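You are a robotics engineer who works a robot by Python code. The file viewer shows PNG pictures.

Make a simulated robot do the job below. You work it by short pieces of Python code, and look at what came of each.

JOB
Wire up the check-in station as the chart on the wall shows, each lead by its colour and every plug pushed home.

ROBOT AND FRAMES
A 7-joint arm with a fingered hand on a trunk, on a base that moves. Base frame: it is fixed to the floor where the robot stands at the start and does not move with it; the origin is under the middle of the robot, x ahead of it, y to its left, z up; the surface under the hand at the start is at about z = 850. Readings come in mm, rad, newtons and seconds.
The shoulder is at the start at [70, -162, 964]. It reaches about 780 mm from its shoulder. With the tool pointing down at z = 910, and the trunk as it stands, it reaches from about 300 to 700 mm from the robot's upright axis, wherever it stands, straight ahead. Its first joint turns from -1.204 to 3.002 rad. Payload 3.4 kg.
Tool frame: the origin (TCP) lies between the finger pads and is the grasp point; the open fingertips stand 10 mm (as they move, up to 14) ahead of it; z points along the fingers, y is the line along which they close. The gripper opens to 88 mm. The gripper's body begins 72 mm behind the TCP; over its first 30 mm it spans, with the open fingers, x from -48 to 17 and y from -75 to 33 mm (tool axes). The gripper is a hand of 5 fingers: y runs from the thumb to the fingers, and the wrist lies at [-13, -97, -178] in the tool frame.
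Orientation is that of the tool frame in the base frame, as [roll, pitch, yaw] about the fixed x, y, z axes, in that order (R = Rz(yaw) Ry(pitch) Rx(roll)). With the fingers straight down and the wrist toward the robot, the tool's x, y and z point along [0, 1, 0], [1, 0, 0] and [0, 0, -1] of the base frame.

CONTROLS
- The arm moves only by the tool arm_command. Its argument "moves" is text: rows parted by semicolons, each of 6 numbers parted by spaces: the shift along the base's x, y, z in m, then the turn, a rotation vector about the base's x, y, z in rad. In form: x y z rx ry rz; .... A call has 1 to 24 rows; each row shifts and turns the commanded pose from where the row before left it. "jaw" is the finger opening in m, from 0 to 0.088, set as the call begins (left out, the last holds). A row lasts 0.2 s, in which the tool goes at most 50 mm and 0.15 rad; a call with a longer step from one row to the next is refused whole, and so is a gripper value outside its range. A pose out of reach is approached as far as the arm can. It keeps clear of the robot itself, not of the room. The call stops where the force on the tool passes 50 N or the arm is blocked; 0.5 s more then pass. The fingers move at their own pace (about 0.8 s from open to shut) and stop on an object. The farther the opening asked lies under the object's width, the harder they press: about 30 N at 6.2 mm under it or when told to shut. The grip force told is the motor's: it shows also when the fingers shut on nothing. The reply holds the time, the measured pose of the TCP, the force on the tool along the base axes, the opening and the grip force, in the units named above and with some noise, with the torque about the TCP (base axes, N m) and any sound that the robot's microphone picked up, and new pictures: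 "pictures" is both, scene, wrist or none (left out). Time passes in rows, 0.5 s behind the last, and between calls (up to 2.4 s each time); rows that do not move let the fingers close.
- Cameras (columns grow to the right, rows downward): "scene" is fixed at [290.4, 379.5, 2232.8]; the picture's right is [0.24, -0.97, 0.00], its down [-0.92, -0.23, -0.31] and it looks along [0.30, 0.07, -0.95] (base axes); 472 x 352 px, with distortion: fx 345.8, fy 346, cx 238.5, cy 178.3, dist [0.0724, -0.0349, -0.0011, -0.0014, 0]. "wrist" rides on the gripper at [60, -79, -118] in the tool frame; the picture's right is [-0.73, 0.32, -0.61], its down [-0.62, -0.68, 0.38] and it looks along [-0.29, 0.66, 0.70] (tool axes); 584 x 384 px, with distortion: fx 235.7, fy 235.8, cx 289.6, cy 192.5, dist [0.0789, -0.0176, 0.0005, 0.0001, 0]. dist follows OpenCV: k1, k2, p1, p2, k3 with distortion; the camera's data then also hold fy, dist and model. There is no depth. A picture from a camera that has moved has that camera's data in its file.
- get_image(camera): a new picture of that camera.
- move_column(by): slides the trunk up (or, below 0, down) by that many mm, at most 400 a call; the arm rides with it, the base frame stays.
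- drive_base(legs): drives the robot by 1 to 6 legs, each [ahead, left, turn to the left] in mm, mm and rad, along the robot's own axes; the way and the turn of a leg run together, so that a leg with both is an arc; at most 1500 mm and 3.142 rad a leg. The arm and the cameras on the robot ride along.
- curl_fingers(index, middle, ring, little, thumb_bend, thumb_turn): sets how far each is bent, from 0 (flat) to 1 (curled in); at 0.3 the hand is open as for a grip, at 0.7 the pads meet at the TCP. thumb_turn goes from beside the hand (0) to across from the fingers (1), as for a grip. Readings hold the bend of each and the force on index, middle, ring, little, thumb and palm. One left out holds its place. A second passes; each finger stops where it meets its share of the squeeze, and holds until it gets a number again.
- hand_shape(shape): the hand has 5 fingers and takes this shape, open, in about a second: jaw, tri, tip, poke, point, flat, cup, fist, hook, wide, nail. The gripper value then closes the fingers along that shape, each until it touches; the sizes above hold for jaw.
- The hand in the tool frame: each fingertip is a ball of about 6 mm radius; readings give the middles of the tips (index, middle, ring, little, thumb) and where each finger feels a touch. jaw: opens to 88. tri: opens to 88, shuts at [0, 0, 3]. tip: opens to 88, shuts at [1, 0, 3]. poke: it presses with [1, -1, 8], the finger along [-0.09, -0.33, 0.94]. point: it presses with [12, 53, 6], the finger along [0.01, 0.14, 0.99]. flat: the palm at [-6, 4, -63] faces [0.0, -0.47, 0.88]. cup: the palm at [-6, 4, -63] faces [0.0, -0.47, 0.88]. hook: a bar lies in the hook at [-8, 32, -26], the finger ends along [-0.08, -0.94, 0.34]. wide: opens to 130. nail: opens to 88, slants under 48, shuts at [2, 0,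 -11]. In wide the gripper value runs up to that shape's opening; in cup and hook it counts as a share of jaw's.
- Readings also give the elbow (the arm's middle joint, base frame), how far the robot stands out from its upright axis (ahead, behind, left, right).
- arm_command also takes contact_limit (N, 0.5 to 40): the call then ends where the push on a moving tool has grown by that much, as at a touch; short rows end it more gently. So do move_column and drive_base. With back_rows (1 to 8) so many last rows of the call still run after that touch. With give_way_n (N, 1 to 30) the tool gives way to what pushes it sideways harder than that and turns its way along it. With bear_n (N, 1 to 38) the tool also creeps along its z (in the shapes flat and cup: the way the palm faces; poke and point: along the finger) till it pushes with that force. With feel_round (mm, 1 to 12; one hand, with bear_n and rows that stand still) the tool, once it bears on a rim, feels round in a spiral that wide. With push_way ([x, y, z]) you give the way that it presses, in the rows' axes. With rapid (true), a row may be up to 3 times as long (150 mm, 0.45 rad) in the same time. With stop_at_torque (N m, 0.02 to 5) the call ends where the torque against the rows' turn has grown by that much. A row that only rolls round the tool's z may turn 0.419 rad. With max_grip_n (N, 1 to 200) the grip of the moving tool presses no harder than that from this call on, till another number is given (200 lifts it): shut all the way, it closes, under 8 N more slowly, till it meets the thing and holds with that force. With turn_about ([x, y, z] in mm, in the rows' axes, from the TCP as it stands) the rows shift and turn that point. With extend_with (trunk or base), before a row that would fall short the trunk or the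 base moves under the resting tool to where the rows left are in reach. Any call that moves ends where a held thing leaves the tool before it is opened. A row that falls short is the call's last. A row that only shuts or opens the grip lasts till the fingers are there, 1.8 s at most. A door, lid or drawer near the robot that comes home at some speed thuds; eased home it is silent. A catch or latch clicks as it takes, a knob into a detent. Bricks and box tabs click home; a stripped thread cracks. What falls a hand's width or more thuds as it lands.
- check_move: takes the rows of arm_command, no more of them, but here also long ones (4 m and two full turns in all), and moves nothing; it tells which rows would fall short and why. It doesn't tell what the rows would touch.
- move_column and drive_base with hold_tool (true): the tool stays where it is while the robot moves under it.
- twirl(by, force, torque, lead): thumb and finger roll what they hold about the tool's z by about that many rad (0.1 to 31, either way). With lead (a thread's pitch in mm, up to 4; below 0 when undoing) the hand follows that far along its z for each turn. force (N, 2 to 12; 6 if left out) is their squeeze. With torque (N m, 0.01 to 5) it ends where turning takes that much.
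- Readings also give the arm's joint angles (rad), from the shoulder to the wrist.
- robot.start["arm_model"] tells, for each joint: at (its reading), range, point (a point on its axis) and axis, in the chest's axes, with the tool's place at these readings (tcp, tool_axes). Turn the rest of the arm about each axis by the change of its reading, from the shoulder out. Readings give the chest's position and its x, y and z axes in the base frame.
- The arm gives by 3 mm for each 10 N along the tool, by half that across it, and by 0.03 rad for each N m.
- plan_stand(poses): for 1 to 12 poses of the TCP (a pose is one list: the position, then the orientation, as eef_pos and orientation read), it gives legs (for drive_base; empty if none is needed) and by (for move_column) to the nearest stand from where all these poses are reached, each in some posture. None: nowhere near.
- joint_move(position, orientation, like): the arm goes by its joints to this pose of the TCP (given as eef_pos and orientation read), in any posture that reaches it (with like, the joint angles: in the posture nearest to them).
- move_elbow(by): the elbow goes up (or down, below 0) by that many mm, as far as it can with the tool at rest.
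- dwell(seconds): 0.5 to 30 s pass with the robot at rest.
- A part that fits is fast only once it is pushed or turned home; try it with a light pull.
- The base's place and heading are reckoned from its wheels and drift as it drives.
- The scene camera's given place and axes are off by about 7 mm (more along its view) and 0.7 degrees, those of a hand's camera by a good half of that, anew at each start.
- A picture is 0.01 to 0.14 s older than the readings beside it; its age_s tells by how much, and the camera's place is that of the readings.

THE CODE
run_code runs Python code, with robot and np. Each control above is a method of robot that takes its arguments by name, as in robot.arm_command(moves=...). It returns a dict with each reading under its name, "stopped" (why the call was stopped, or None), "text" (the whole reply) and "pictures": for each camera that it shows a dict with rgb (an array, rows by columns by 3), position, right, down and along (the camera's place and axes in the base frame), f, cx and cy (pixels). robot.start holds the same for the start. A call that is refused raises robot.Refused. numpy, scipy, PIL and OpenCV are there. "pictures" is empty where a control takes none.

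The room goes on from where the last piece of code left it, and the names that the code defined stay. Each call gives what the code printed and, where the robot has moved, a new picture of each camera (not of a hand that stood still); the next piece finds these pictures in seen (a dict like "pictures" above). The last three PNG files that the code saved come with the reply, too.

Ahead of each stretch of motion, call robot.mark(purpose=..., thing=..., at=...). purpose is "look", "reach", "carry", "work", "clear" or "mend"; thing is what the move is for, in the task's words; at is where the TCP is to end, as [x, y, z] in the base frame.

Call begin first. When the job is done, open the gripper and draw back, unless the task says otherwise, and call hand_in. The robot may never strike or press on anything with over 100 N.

Request:
begin()

```text
The code runs in /workdir/runs/start0.
time_s: 0.0
eef_pos: [573.5, -42.1, 1137.0]
orientation: [3.142, -0.002, 1.573]
ft_force: [-0.3, -0.2, 0.3]
moment: [-0.04, 0.0, -0.02]
grip_width: 87.6
gripper_force: 0.0
shape: jaw
bend: [0.3, 0.3, 0.3, 0.3, 0.3, 0.97]
finger forces: [0.1, 0.0, 0.0, 0.1, 0.0, 0.0]
fingertips: [[5.1, 48.5, 1.9], [-8.6, 50.5, 2.6], [-22.6, 49.4, -0.5], [-36.1, 48.1, -15.9], [-0.6, -49.6, 1.2]]
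joint angles: [2.473, 0.113, -2.11, 0.794, 2.115, -1.41, 0.565]
elbow: [272.7, -172.7, 1196.6]
trunk travel left (down, up): [-450.0, 490.0]
robot x, y, heading: [-0.4, -2.4, 0.001]
stands out: [637.0, 261.0, 261.0, 261.0]
chest position: [0.0, -1.0, 963.7]
chest axes: [[1.0, 0.0, -0.0009], [0.0, 1.0, 0.0009], [0.0009, -0.0009, 1.0]]
at 0 s; pictures: scene, wrist
```

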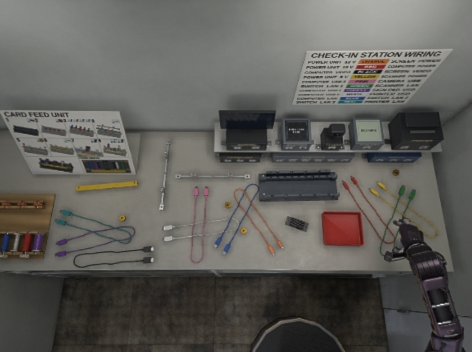

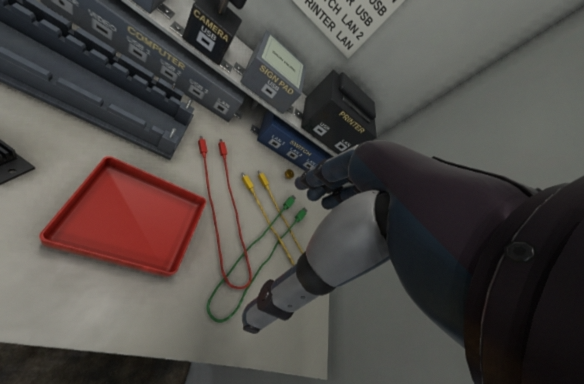

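```python
import numpy as np, cv2, os
from PIL import Image
s=robot.start
for k,v in s.items():
    if k not in('pictures',): print(k, v)
for c,p in s['pictures'].items():
    print(c,{k:(v if k!='rgb' else v.shape) for k,v in p.items()})
def save(img,name,box=None,sc=1):
    if box: img=img[box[1]:box[3],box[0]:box[2]]
    if sc!=1: img=cv2.resize(img,None,fx=sc,fy=sc,interpolation=cv2.INTER_CUBIC)
    Image.fromarray(img.astype(np.uint8)).save(name)
save(s['pictures']['scene']['rgb'],'a.png',None,3)
save(s['pictures']['scene']['rgb'],'b.png',(280,40,472,180),7)
save(s['pictures']['wrist']['rgb'],'c.png',None,2.5)
print(os.getcwd())
```

```text
stopped None
text time_s: 0.0
eef_pos: [573.5, -42.1, 1137.0]
orientation: [3.142, -0.002, 1.573]
ft_force: [-0.3, -0.2, 0.3]
moment: [-0.04, 0.0, -0.02]
grip_width: 87.6
gripper_force: 0.0
shape: jaw
bend: [0.3, 0.3, 0.3, 0.3, 0.3, 0.97]
finger forces: [0.1, 0.0, 0.0, 0.1, 0.0, 0.0]
fingertips: [[5.1, 48.5, 1.9], [-8.6, 50.5, 2.6], [-22.6, 49.4, -0.5], [-36.1, 48.1, -15.9], [-0.6, -49.6, 1.2]]
joint angles: [2.473, 0.113, -2.11, 0.794, 2.115, -1.41, 0.565]
elbow: [272.7, -172.7, 1196.6]
trunk travel left (down, up): [-450.0, 490.0]
robot x, y, heading: [-0.4, -2.4, 0.001]
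stands out: [637.0, 261.0, 261.0, 261.0]
chest position: [0.0, -1.0, 963.7]
chest axes: [[1.0, 0.0, -0.0009], [0.0, 1.0, 0.0009], [0.0009, -0.0009, 1.0]]
time_s 0.0
eef_pos [573.5, -42.1, 1137.0]
orientation [3.142, -0.002, 1.573]
ft_force [-0.3, -0.2, 0.3]
moment [-0.04, 0.0, -0.02]
grip_width 87.6
gripper_force 0.0
shape jaw
bend [0.3, 0.3, 0.3, 0.3, 0.3, 0.97]
finger forces [0.1, 0.0, 0.0, 0.1, 0.0, 0.0]
fingertips [[5.1, 48.5, 1.9], [-8.6, 50.5, 2.6], [-22.6, 49.4, -0.5], [-36.1, 48.1, -15.9], [-0.6, -49.6, 1.2]]
joint angles [2.473, 0.113, -2.11, 0.794, 2.115, -1.41, 0.565]
elbow [272.7, -172.7, 1196.6]
trunk travel left (down, up) [-450.0, 490.0]
robot x, y, heading [-0.4, -2.4, 0.001]
stands out [637.0, 261.0, 261.0, 261.0]
chest position [0.0, -1.0, 963.7]
chest axes [[1.0, 0.0, -0.0009], [0.0, 1.0, 0.0009], [0.0009, -0.0009, 1.0]]
arm_model {'at': [2.47366, 0.11362, -2.11063, 0.79447, 2.11499, -1.40988, 0.56531], 'range': [[-1.15192, 2.96706], [-0.40143, 2.56563], [-2.56563, 2.56563], [0.03491, 2.51327], [-2.86234, 2.86234], [-1.41372, 1.41372], [-3.00197, 3.00197]], 'point': [[69.2, -94.2, 0.1], [69.2, -160.8, 0.2], [126.1, -171.2, 72.6], [272.3, -171.3, 234.5], [339.2, -146.4, 286.5], [474.4, -52.5, 352.9], [507.5, -52.5, 309.0]], 'axis': [[0.0, -1.0, 0.0009], [0.7857, -0.0006, -0.6187], [0.6147, -0.1126, 0.7807], [-0.6379, 0.5111, 0.576], [0.7617, 0.529, 0.3741], [0.4274, -0.8442, 0.3236], [0.6027, -0.0007, -0.798]], 'slides': [False, False, False, False, False, False, False], 'tcp': [571.5, -40.1, 175.2], 'tool_axes': [[0.0001, 1.0, -0.0008], [1.0, -0.0001, 0.0011], [0.0011, -0.0008, -1.0]]}
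scene {'position': array([ 290.4,  379.5, 2232.8]), 'right': array([ 0.2423, -0.9702,  0.    ]), 'down': array([-0.9231, -0.2306, -0.3077]), 'along': array([ 0.2985,  0.0746, -0.9515]), 'f': 345.8, 'cx': 238.5, 'cy': 178.3, 'fy': 346.0, 'dist': array([ 0.0724, -0.0349, -0.0011, -0.0014,  0.    ]), 'model': 'radial', 'age_s': 0.054, 'rgb': (352, 472, 3)}
wrist {'position': array([ 495.9,   17.9, 1255. ]), 'right': array([ 0.3224, -0.7267,  0.6065]), 'down': array([-0.681 , -0.6232, -0.3846]), 'along': array([ 0.6574, -0.289 , -0.6958]), 'f': 235.7, 'cx': 289.6, 'cy': 192.5, 'fy': 235.8, 'dist': array([ 0.0789, -0.0176,  0.0005,  0.0001,  0.    ]), 'model': 'radial', 'age_s': 0.046, 'rgb': (384, 584, 3)}
/workdir/runs/start0
at 0 s; pictures: a.png, b.png, c.png
```

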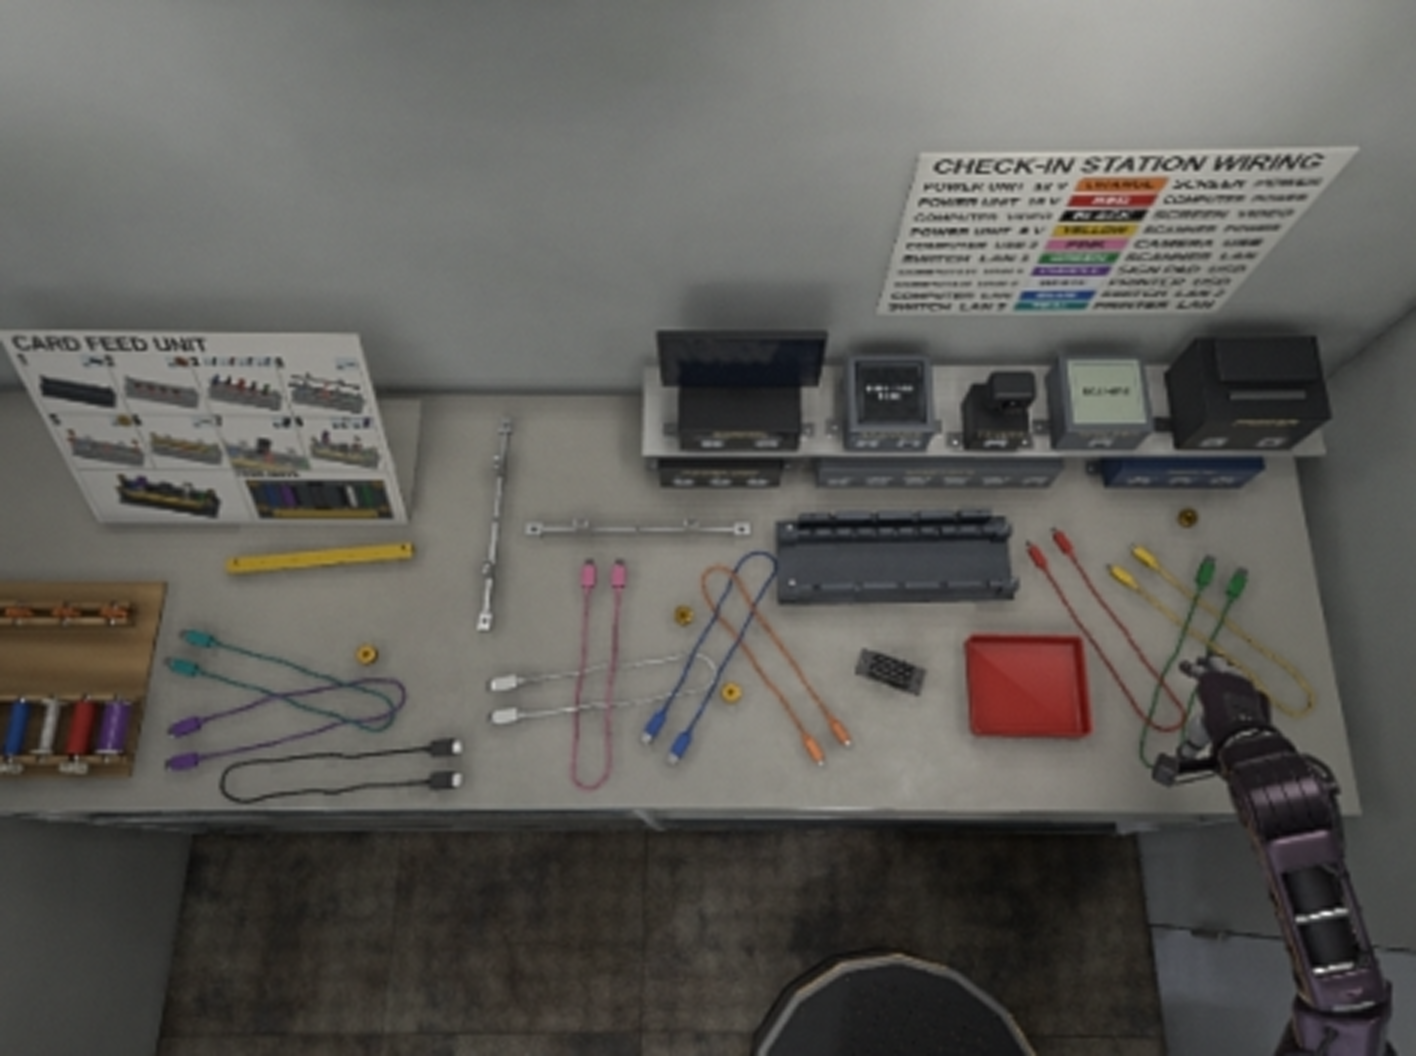

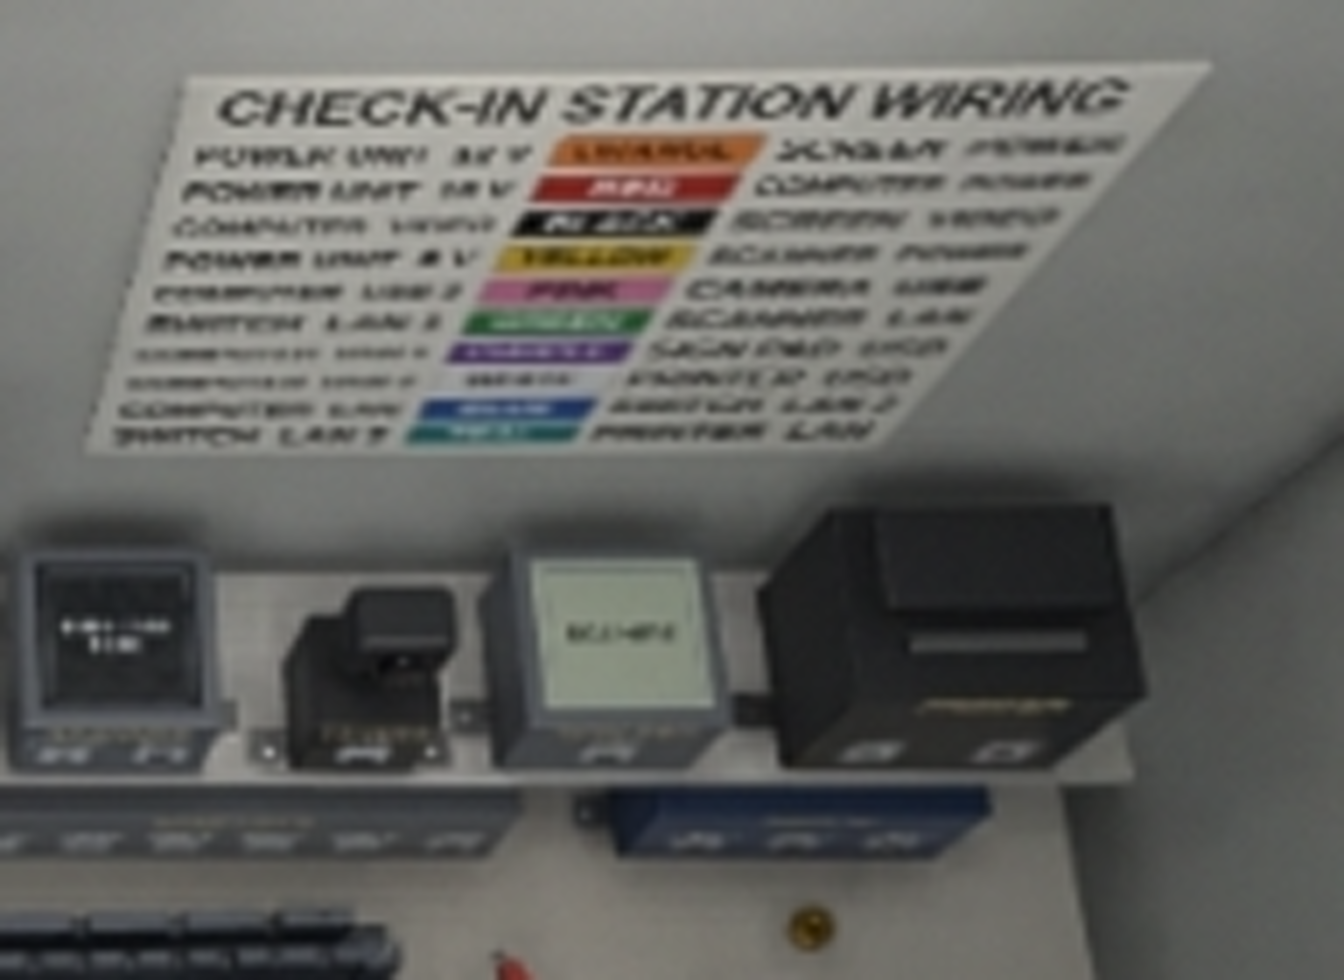

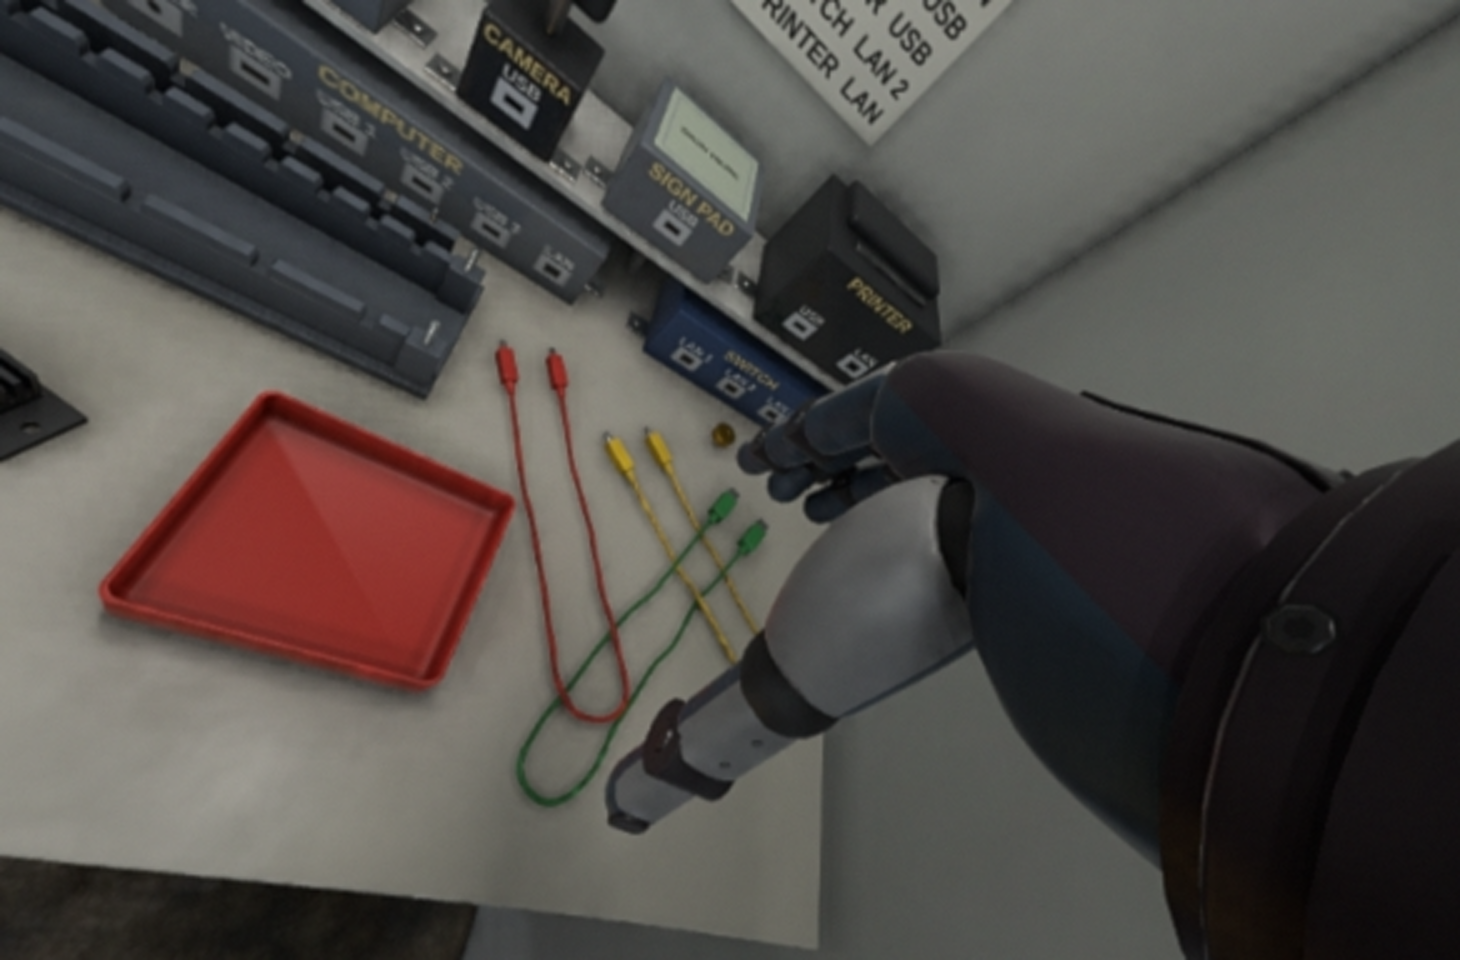

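```python
from scipy.spatial.transform import Rotation as Rot
def K(p): return np.array([[p['f'],0,p['cx']],[0,p.get('fy',p['f']),p['cy']],[0,0,1.]])
def camR(p):
    R=np.array([p['right'],p['down'],p['along']],float)
    u,_,vt=np.linalg.svd(R); return u@vt
def proj(p,P):
    P=np.atleast_2d(np.array(P,float)); Q=(P-np.array(p['position']))@camR(p).T
    z=np.where(Q[:,2]>1,Q[:,2],np.nan)
    x=Q[:,0]/z;y=Q[:,1]/z;k1,k2,p1,p2,k3=p['dist'];r2=x*x+y*y
    r2=np.where(r2>3.2,np.nan,r2)
    f=1+k1*r2+k2*r2*r2+k3*r2**3
    xd=x*f+2*p1*x*y+p2*(r2+2*x*x); yd=y*f+p1*(r2+2*y*y)+2*p2*x*y
    return np.stack([p['f']*xd+p['cx'],p.get('fy',p['f'])*yd+p['cy']],1)
def ray(p,uv):
    uv=np.atleast_2d(np.array(uv,float))
    n=cv2.undistortPointsIter(uv.reshape(-1,1,2),K(p),np.array(p['dist'],float),None,None,(3,50,1e-9)).reshape(-1,2)
    d=np.c_[n,np.ones(len(n))]@camR(p); return d/np.linalg.norm(d,axis=1,keepdims=True)
def onplane(p,uv,P0=(0,0,850),n=(0,0,1)):
    d=ray(p,uv);o=np.array(p['position'],float);n=np.array(n,float)
    t=((np.array(P0,float)-o)@n)/(d@n); return o+d*t[:,None]
def avg(cam,n=8):
    ps=[robot.get_image(camera=cam) for i in range(n)]
    ps=[q['pictures'][cam] if 'pictures' in q else q for q in ps]
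    p=dict(ps[-1]); p['rgb']=np.mean([q['rgb'].astype(np.float32) for q in ps],0)
    for k in('position','right','down','along'): p[k]=np.mean([q[k] for q in ps],0)
    return p
def rect(p,O,U,V,w,h,res):
    # O top-left, U right, V down
    a,b=np.meshgrid(np.arange(int(w/res))*res,np.arange(int(h/res))*res)
    P=np.array(O,float)+a[...,None]*np.array(U,float)+b[...,None]*np.array(V,float)
    uv=np.nan_to_num(proj(p,P.reshape(-1,3)),nan=-100).reshape(a.shape+(2,)).astype(np.float32)
    return np.clip(cv2.remap(p['rgb'].astype(np.float32),uv[...,0],uv[...,1],cv2.INTER_CUBIC),0,255)
r=robot.get_image(camera='scene'); print(r.keys()); print(r['text'])
S0=avg('scene',16); W0=avg('wrist',12)
print(onplane(S0,[(30,271),(450,270.5),(432,153),(150,132),(10,132)]))
print(onplane(W0,[(327,379),(0,342),(329,294)]))
save(np.clip(S0['rgb'],0,255),'a.png',None,3)
```

```text
dict_keys(['stopped', 'text', 'taken', 'pictures'])
taken
[[ 175.7345503  1162.44351093  850.        ]
 [ 561.90479487 -379.88652323  850.        ]
 [1031.13126856 -279.31797358  850.        ]
 [ 836.40326087  913.6269835   850.        ]
 [ 688.74630434 1484.38833545  850.        ]]
[[ 581.71764133 -376.80641136  850.        ]
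 [ 468.94960495   61.06511364  850.        ]
 [ 721.12208571 -340.9791705   850.        ]]
at 0 s; pictures: a.png
```

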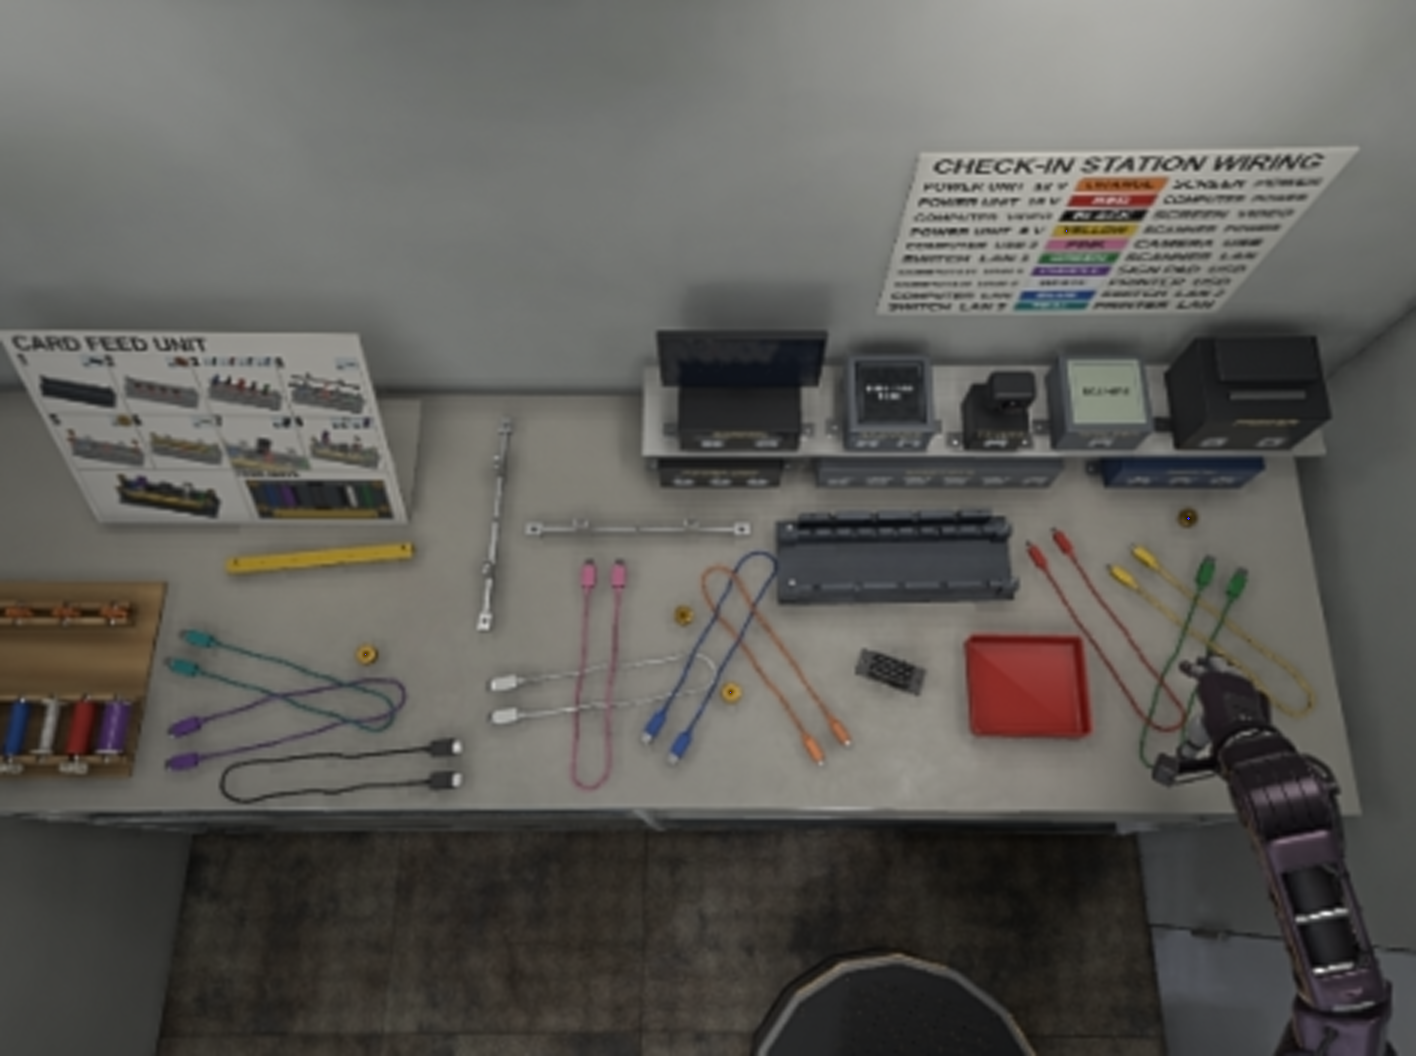

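```python
TH=np.radians(14.03)
def Rz(a): return np.array([[np.cos(a),-np.sin(a),0],[np.sin(a),np.cos(a),0],[0,0,1.]])
RB=Rz(TH)
def b2w(p): return np.array(p,float)@RB.T
def w2b(p): return np.array(p,float)@RB
def top(p,x1,x0,y1,y0,z=850,res=1.,grid=100):
    im=rect(p,b2w([x1,y1,z]),b2w([0,-1,0]),b2w([-1,0,0]),y1-y0,x1-x0,res).astype(np.uint8).copy()
    if grid:
      for x in range(int(np.ceil(x0/grid))*grid,int(x1),grid):
        v=int((x1-x)/res); cv2.line(im,(0,v),(12,v),(255,255,0),1); cv2.putText(im,str(x),(14,v+4),0,0.4,(255,255,0),1)
        for y in range(int(np.ceil(y0/grid))*grid,int(y1),grid):
            u=int((y1-y)/res); cv2.drawMarker(im,(u,v),(0,255,255),0,5)
      for y in range(int(np.ceil(y0/grid))*grid,int(y1),grid):
        u=int((y1-y)/res); cv2.line(im,(u,0),(u,12),(255,255,0),1); cv2.putText(im,str(y),(u-12,24),0,0.4,(255,255,0),1)
    return im
def front(p,x,y1,y0,z1,z0,res=1.,grid=50):
    im=rect(p,b2w([x,y1,z1]),b2w([0,-1,0]),[0,0,-1],y1-y0,z1-z0,res).astype(np.uint8).copy()
    if grid:
      for z in range(int(np.ceil(z0/grid))*grid,int(z1),grid):
        v=int((z1-z)/res); cv2.line(im,(0,v),(12,v),(255,255,0),1); cv2.putText(im,str(z),(14,v+4),0,0.4,(255,255,0),1)
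      for y in range(int(np.ceil(y0/grid))*grid,int(y1),grid):
        u=int((y1-y)/res); cv2.line(im,(u,0),(u,12),(255,255,0),1); cv2.putText(im,str(y),(u-12,24),0,0.4,(255,255,0),1)
    return im
save(top(S0,1100,400,1250,-600,res=1.1),'a.png')
print(w2b(onplane(S0,[(30,271),(450,270.5),(432,153),(150,132),(10,132)])))
save(front(S0,1035,100,-600,1550,1000,res=0.6),'b.png')
save(top(W0,1100,400,200,-600,res=0.7),'c.png')
print(w2b(onplane(S0,[(298,315)],(0,0,450))),w2b(onplane(S0,[(298,315)],(0,0,650))))
```

```text
[[ 452.30327293 1085.16325849  850.        ]
 [ 453.04671491 -504.77662696  850.        ]
 [ 932.65648191 -520.96267632  850.        ]
 [1032.94295663  683.60334121  850.        ]
 [1028.06038819 1273.13472987  850.        ]]
[[266.52272004  14.22054841 450.        ]] [[278.5505959   46.03083702 650.        ]]
at 0 s; pictures: a.png, b.png, c.png
```

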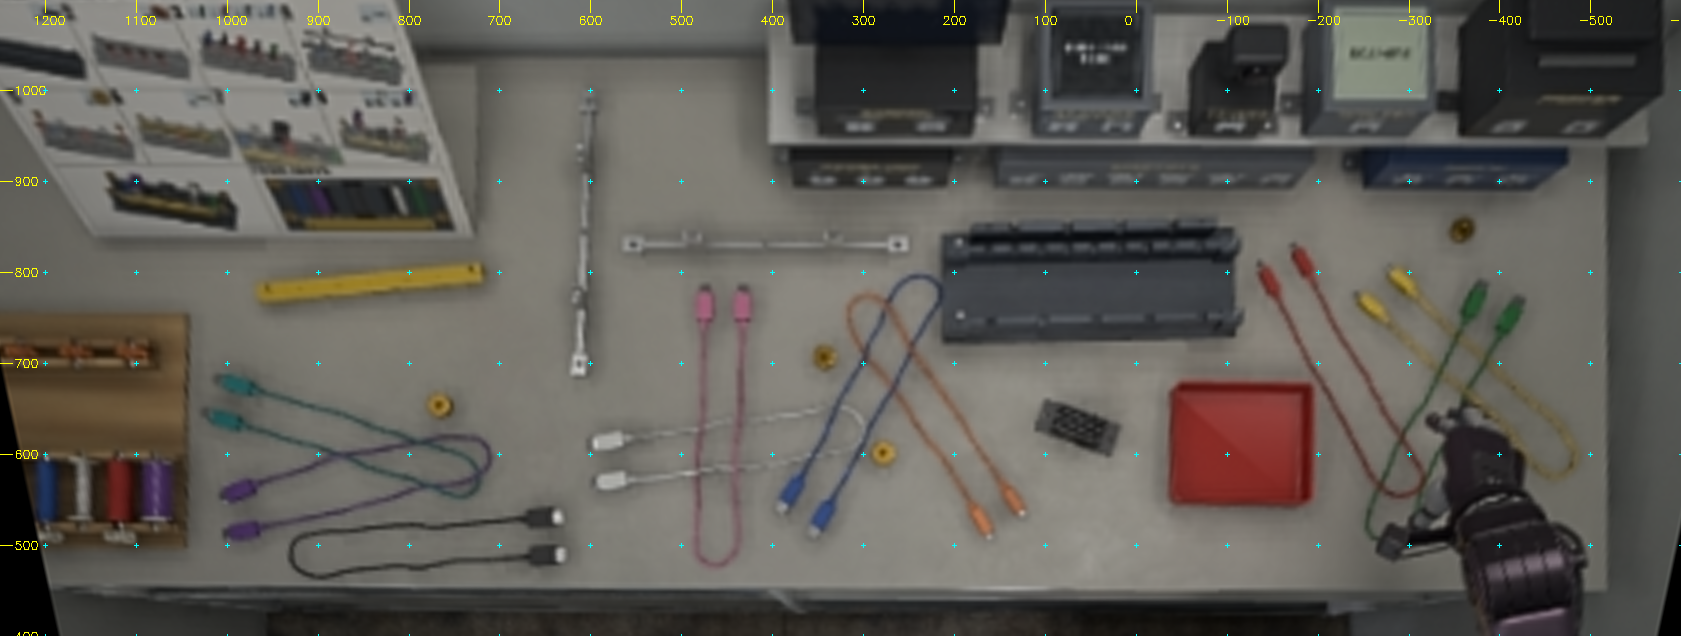

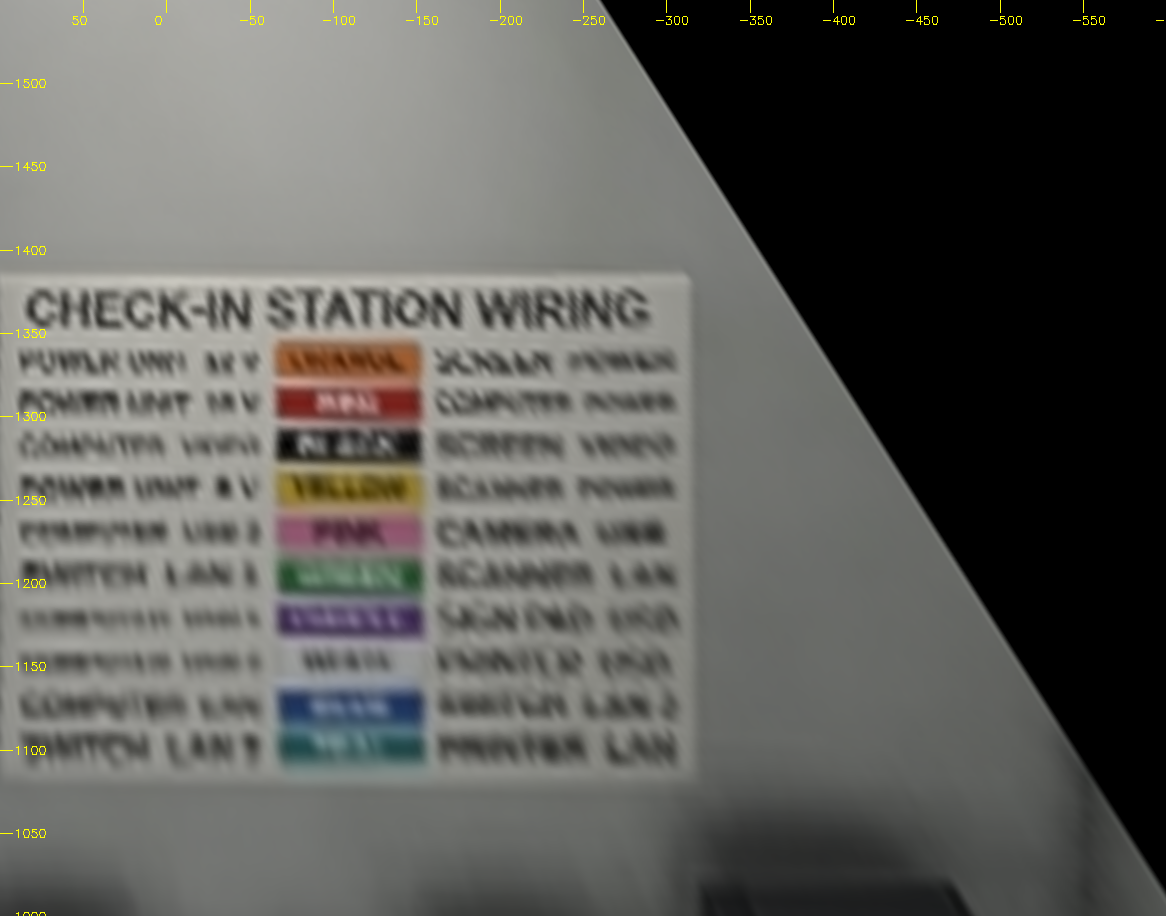

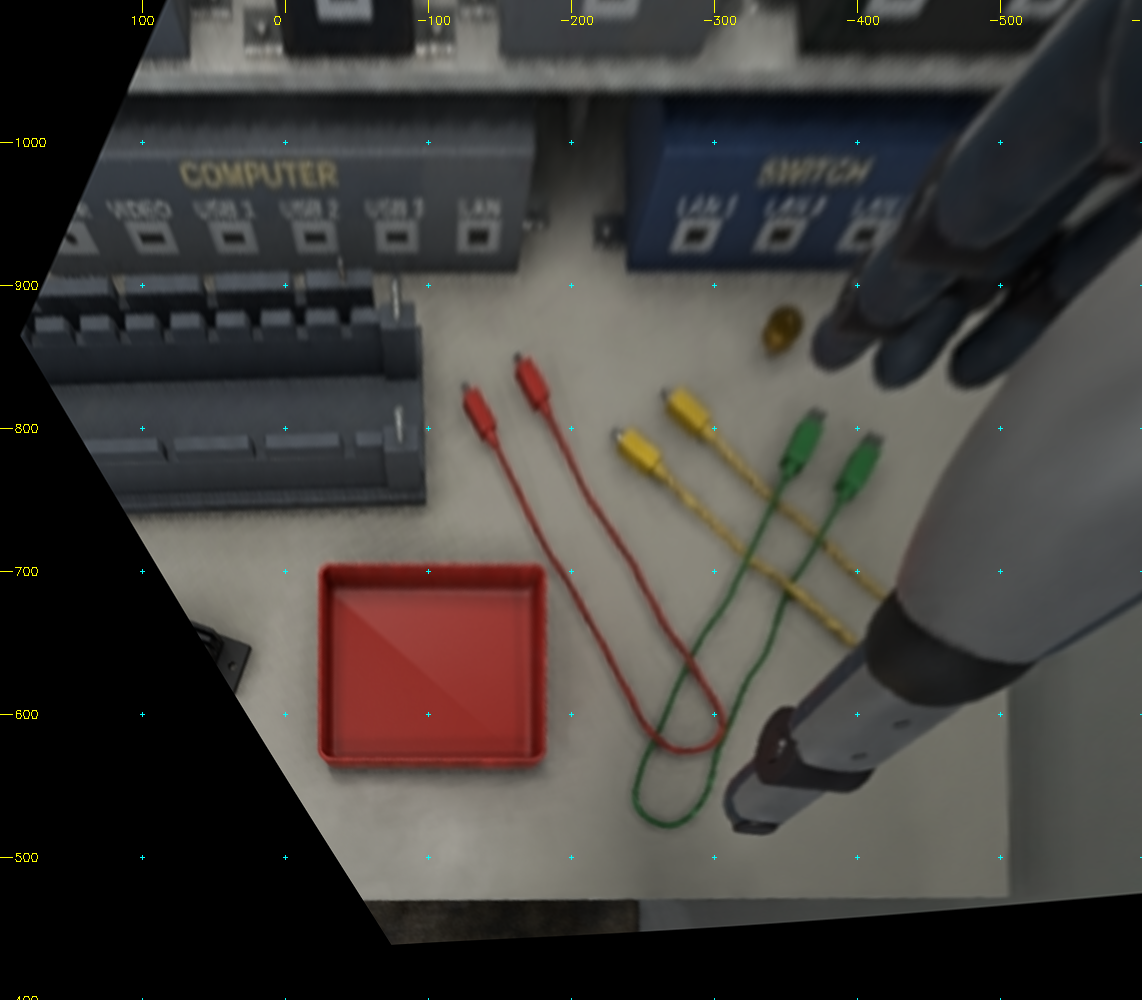

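```python
print('floor edge',w2b(onplane(S0,[(200,277),(300,276),(100,277)],(0,0,0))).round())
print('right',w2b(onplane(S0,[(380,280),(386,340)],(0,0,0))).round())
print('left',w2b(onplane(S0,[(63,280),(52,345)],(0,0,0))).round())
AM=robot.start['arm_model']
Q0=np.array(AM['at']);PT=np.array(AM['point']);AX=np.array(AM['axis']);AX/=np.linalg.norm(AX,axis=1,keepdims=True)
LIM=np.array(AM['range']);TCP0=np.array(AM['tcp']);R0=np.array(AM['tool_axes']).T
def fk(q,full=False):
    R=np.eye(3);t=np.zeros(3);pts=[];axs=[]
    for i in range(7):
        pts.append(R@PT[i]+t);axs.append(R@AX[i])
        Ri=Rot.from_rotvec(AX[i]*(q[i]-Q0[i])).as_matrix()
        t=t+R@(PT[i]-Ri@PT[i]);R=R@Ri
    p=R@TCP0+t;Rt=R@R0
    return (p,Rt,np.array(pts),np.array(axs)) if full else (p,Rt)
p,Rt,pts,axs=fk(Q0,True)
print(np.linalg.norm(pts[3]-pts[1]),np.linalg.norm(pts[5]-pts[3]), Rt.T@(pts[5]-p), Rt.T@axs[6])
print(fk(np.array([0,0,0,0,0,0,0.]),True))
save(S0['rgb'],'a.png',(330,200,472,352),6)
save(top(S0,850,450,650,50,res=0.45,grid=50),'b.png')
save(top(S0,750,450,1060,580,res=0.4,grid=50),'c.png')
print([m for m in dir(robot) if not m.startswith('_')])
```

```text
floor edge [[ 455.  535.    0.]
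 [ 461.  -83.    0.]
 [ 460. 1145.    0.]]
right [[ 442. -569.    0.]
 [ 111. -557.    0.]]
left [[ 446. 1364.    0.]
 [  91. 1366.    0.]]
310.2520749326264 262.6336040951348 [ -12.55187  -96.90329 -177.79689] [-1.32996557e-06  6.01806689e-01  7.98642853e-01]
(array([  40.33822861, -148.7287634 , -770.23588298]), array([[ 1.43226934e-04,  7.99097238e-01, -6.01202923e-01],
       [ 1.00000007e+00, -5.34279574e-04, -4.70631681e-04],
       [-6.96848917e-04, -6.01202577e-01, -7.99097412e-01]]), array([[ 6.92000000e+01, -9.42000000e+01,  1.00000000e-01],
       [ 6.92248117e+01, -1.60800064e+02,  1.28488800e-01],
       [ 6.93886357e+01, -1.60841956e+02, -9.25402838e+01],
       [ 9.80754032e+01, -1.60961712e+02, -3.08788093e+02],
       [ 6.96236277e+01, -1.61029617e+02, -3.92394982e+02],
       [ 6.97655990e+01, -1.61163200e+02, -5.69891945e+02],
       [ 6.97900362e+01, -1.61145124e+02, -6.24872115e+02]]), array([[ 0.00000000e+00, -9.99999595e-01,  8.99999636e-04],
       [-9.99999603e-01, -4.39689308e-05, -8.90447661e-04],
       [ 8.72224929e-04, -8.24855782e-04, -9.99999279e-01],
       [-9.05698924e-05, -9.99999669e-01,  8.08566632e-04],
       [ 8.07293711e-04, -7.73707654e-04, -9.99999375e-01],
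       [-8.23725063e-05, -9.99999718e-01,  7.46101955e-04],
       [ 7.55924660e-04, -6.98286732e-04, -9.99999470e-01]]))
['Refused', 'start']
at 0 s; pictures: a.png, b.png, c.png
```

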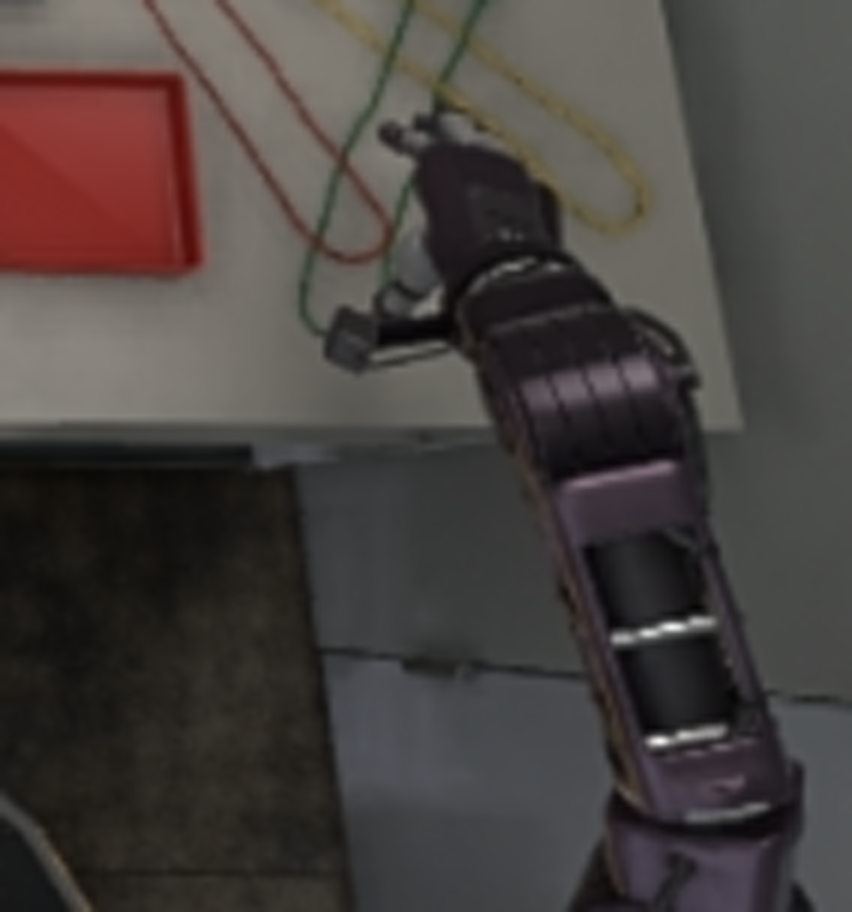

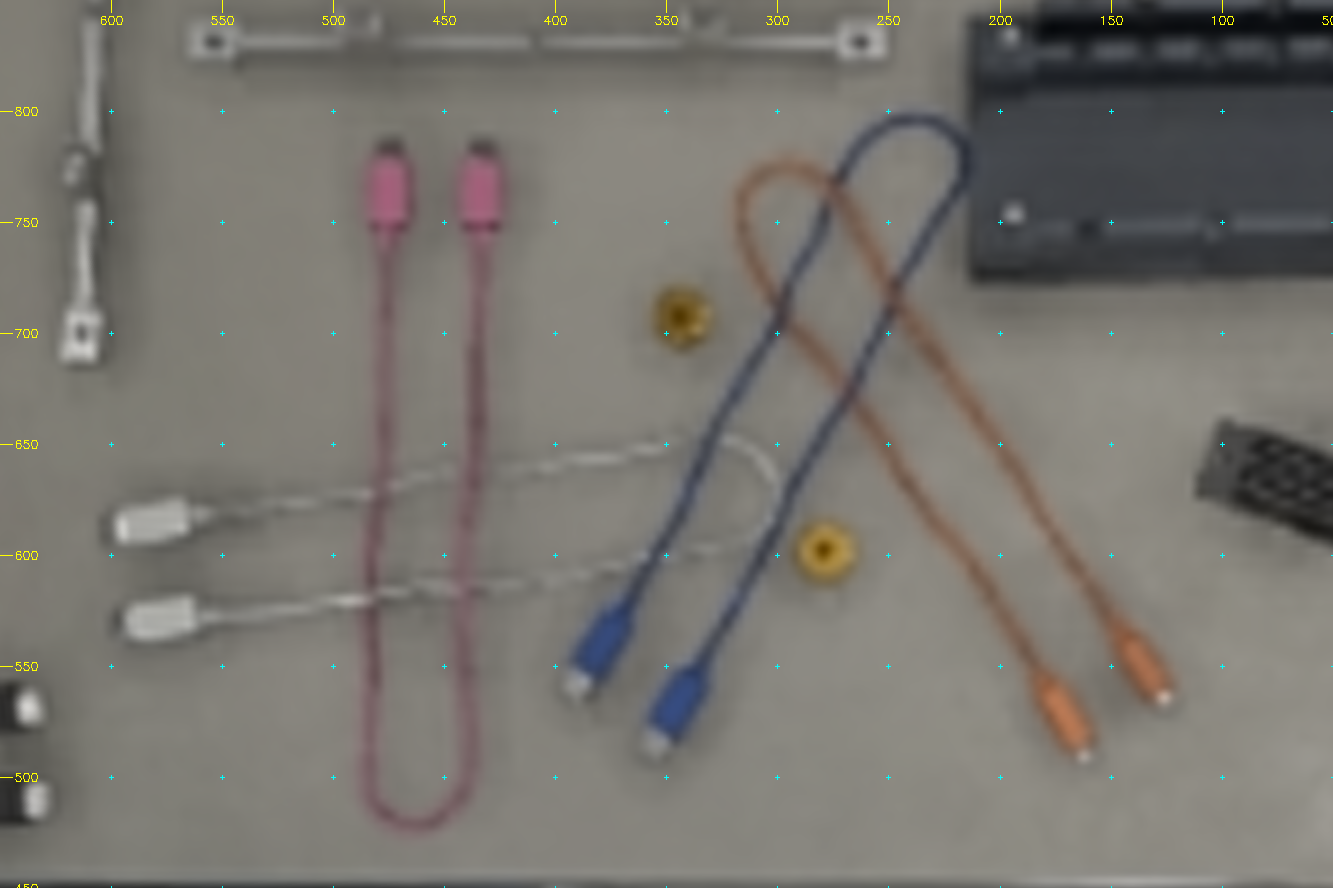

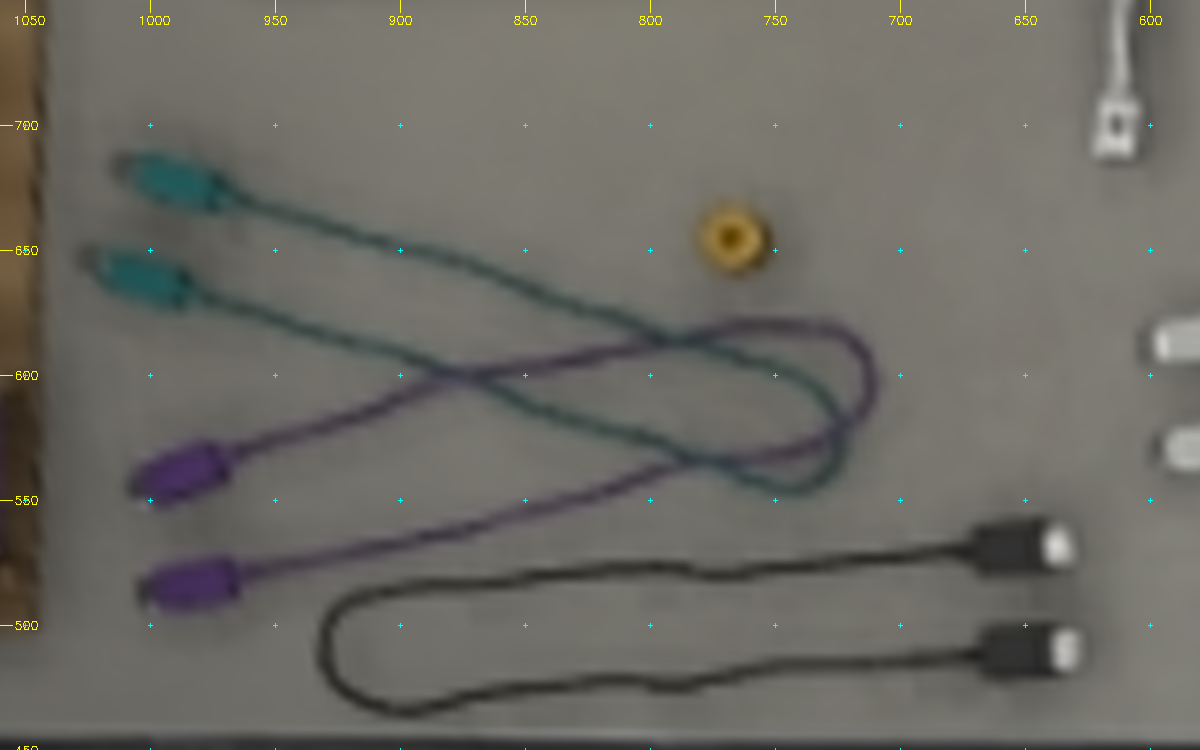

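```python
robot.mark(purpose='reach',thing='green lead plug',at=list(b2w([790,-362,860]).round()))
r=robot.hand_shape(shape='tip'); print(r['text'])
W1=avg('wrist',4); save(W1['rgb'],'a.png',None,2)
```

```text
time_s: 0.9
eef_pos: [572.1, -42.8, 1137.8]
orientation: [-3.14, -0.002, 1.573]
ft_force: [-0.2, -0.4, 0.0]
moment: [0.02, 0.01, -0.02]
grip_width: 87.9
gripper_force: 0.0
shape: tip
bend: [0.31, 0.9, 0.92, 0.92, 0.33, 0.97]
finger forces: [0.0, 0.1, 0.0, 0.0, 0.0, 0.0]
fingertips: [[0.3, 49.1, 2.1], [-8.4, -3.3, -35.8], [-21.0, -6.7, -41.2], [-31.6, -7.3, -47.1], [-0.6, -49.6, 1.2]]
joint angles: [2.473, 0.113, -2.11, 0.792, 2.115, -1.412, 0.564]
elbow: [272.7, -172.7, 1196.6]
trunk travel left (down, up): [-450.0, 490.0]
robot x, y, heading: [-0.4, -2.4, 0.001]
stands out: [630.0, 261.0, 261.0, 261.0]
chest position: [0.0, -1.0, 963.7]
chest axes: [[1.0, 0.0, -0.0008], [0.0, 1.0, 0.0009], [0.0008, -0.0009, 1.0]]
at 1 s; pictures: scene, wrist, a.png
```

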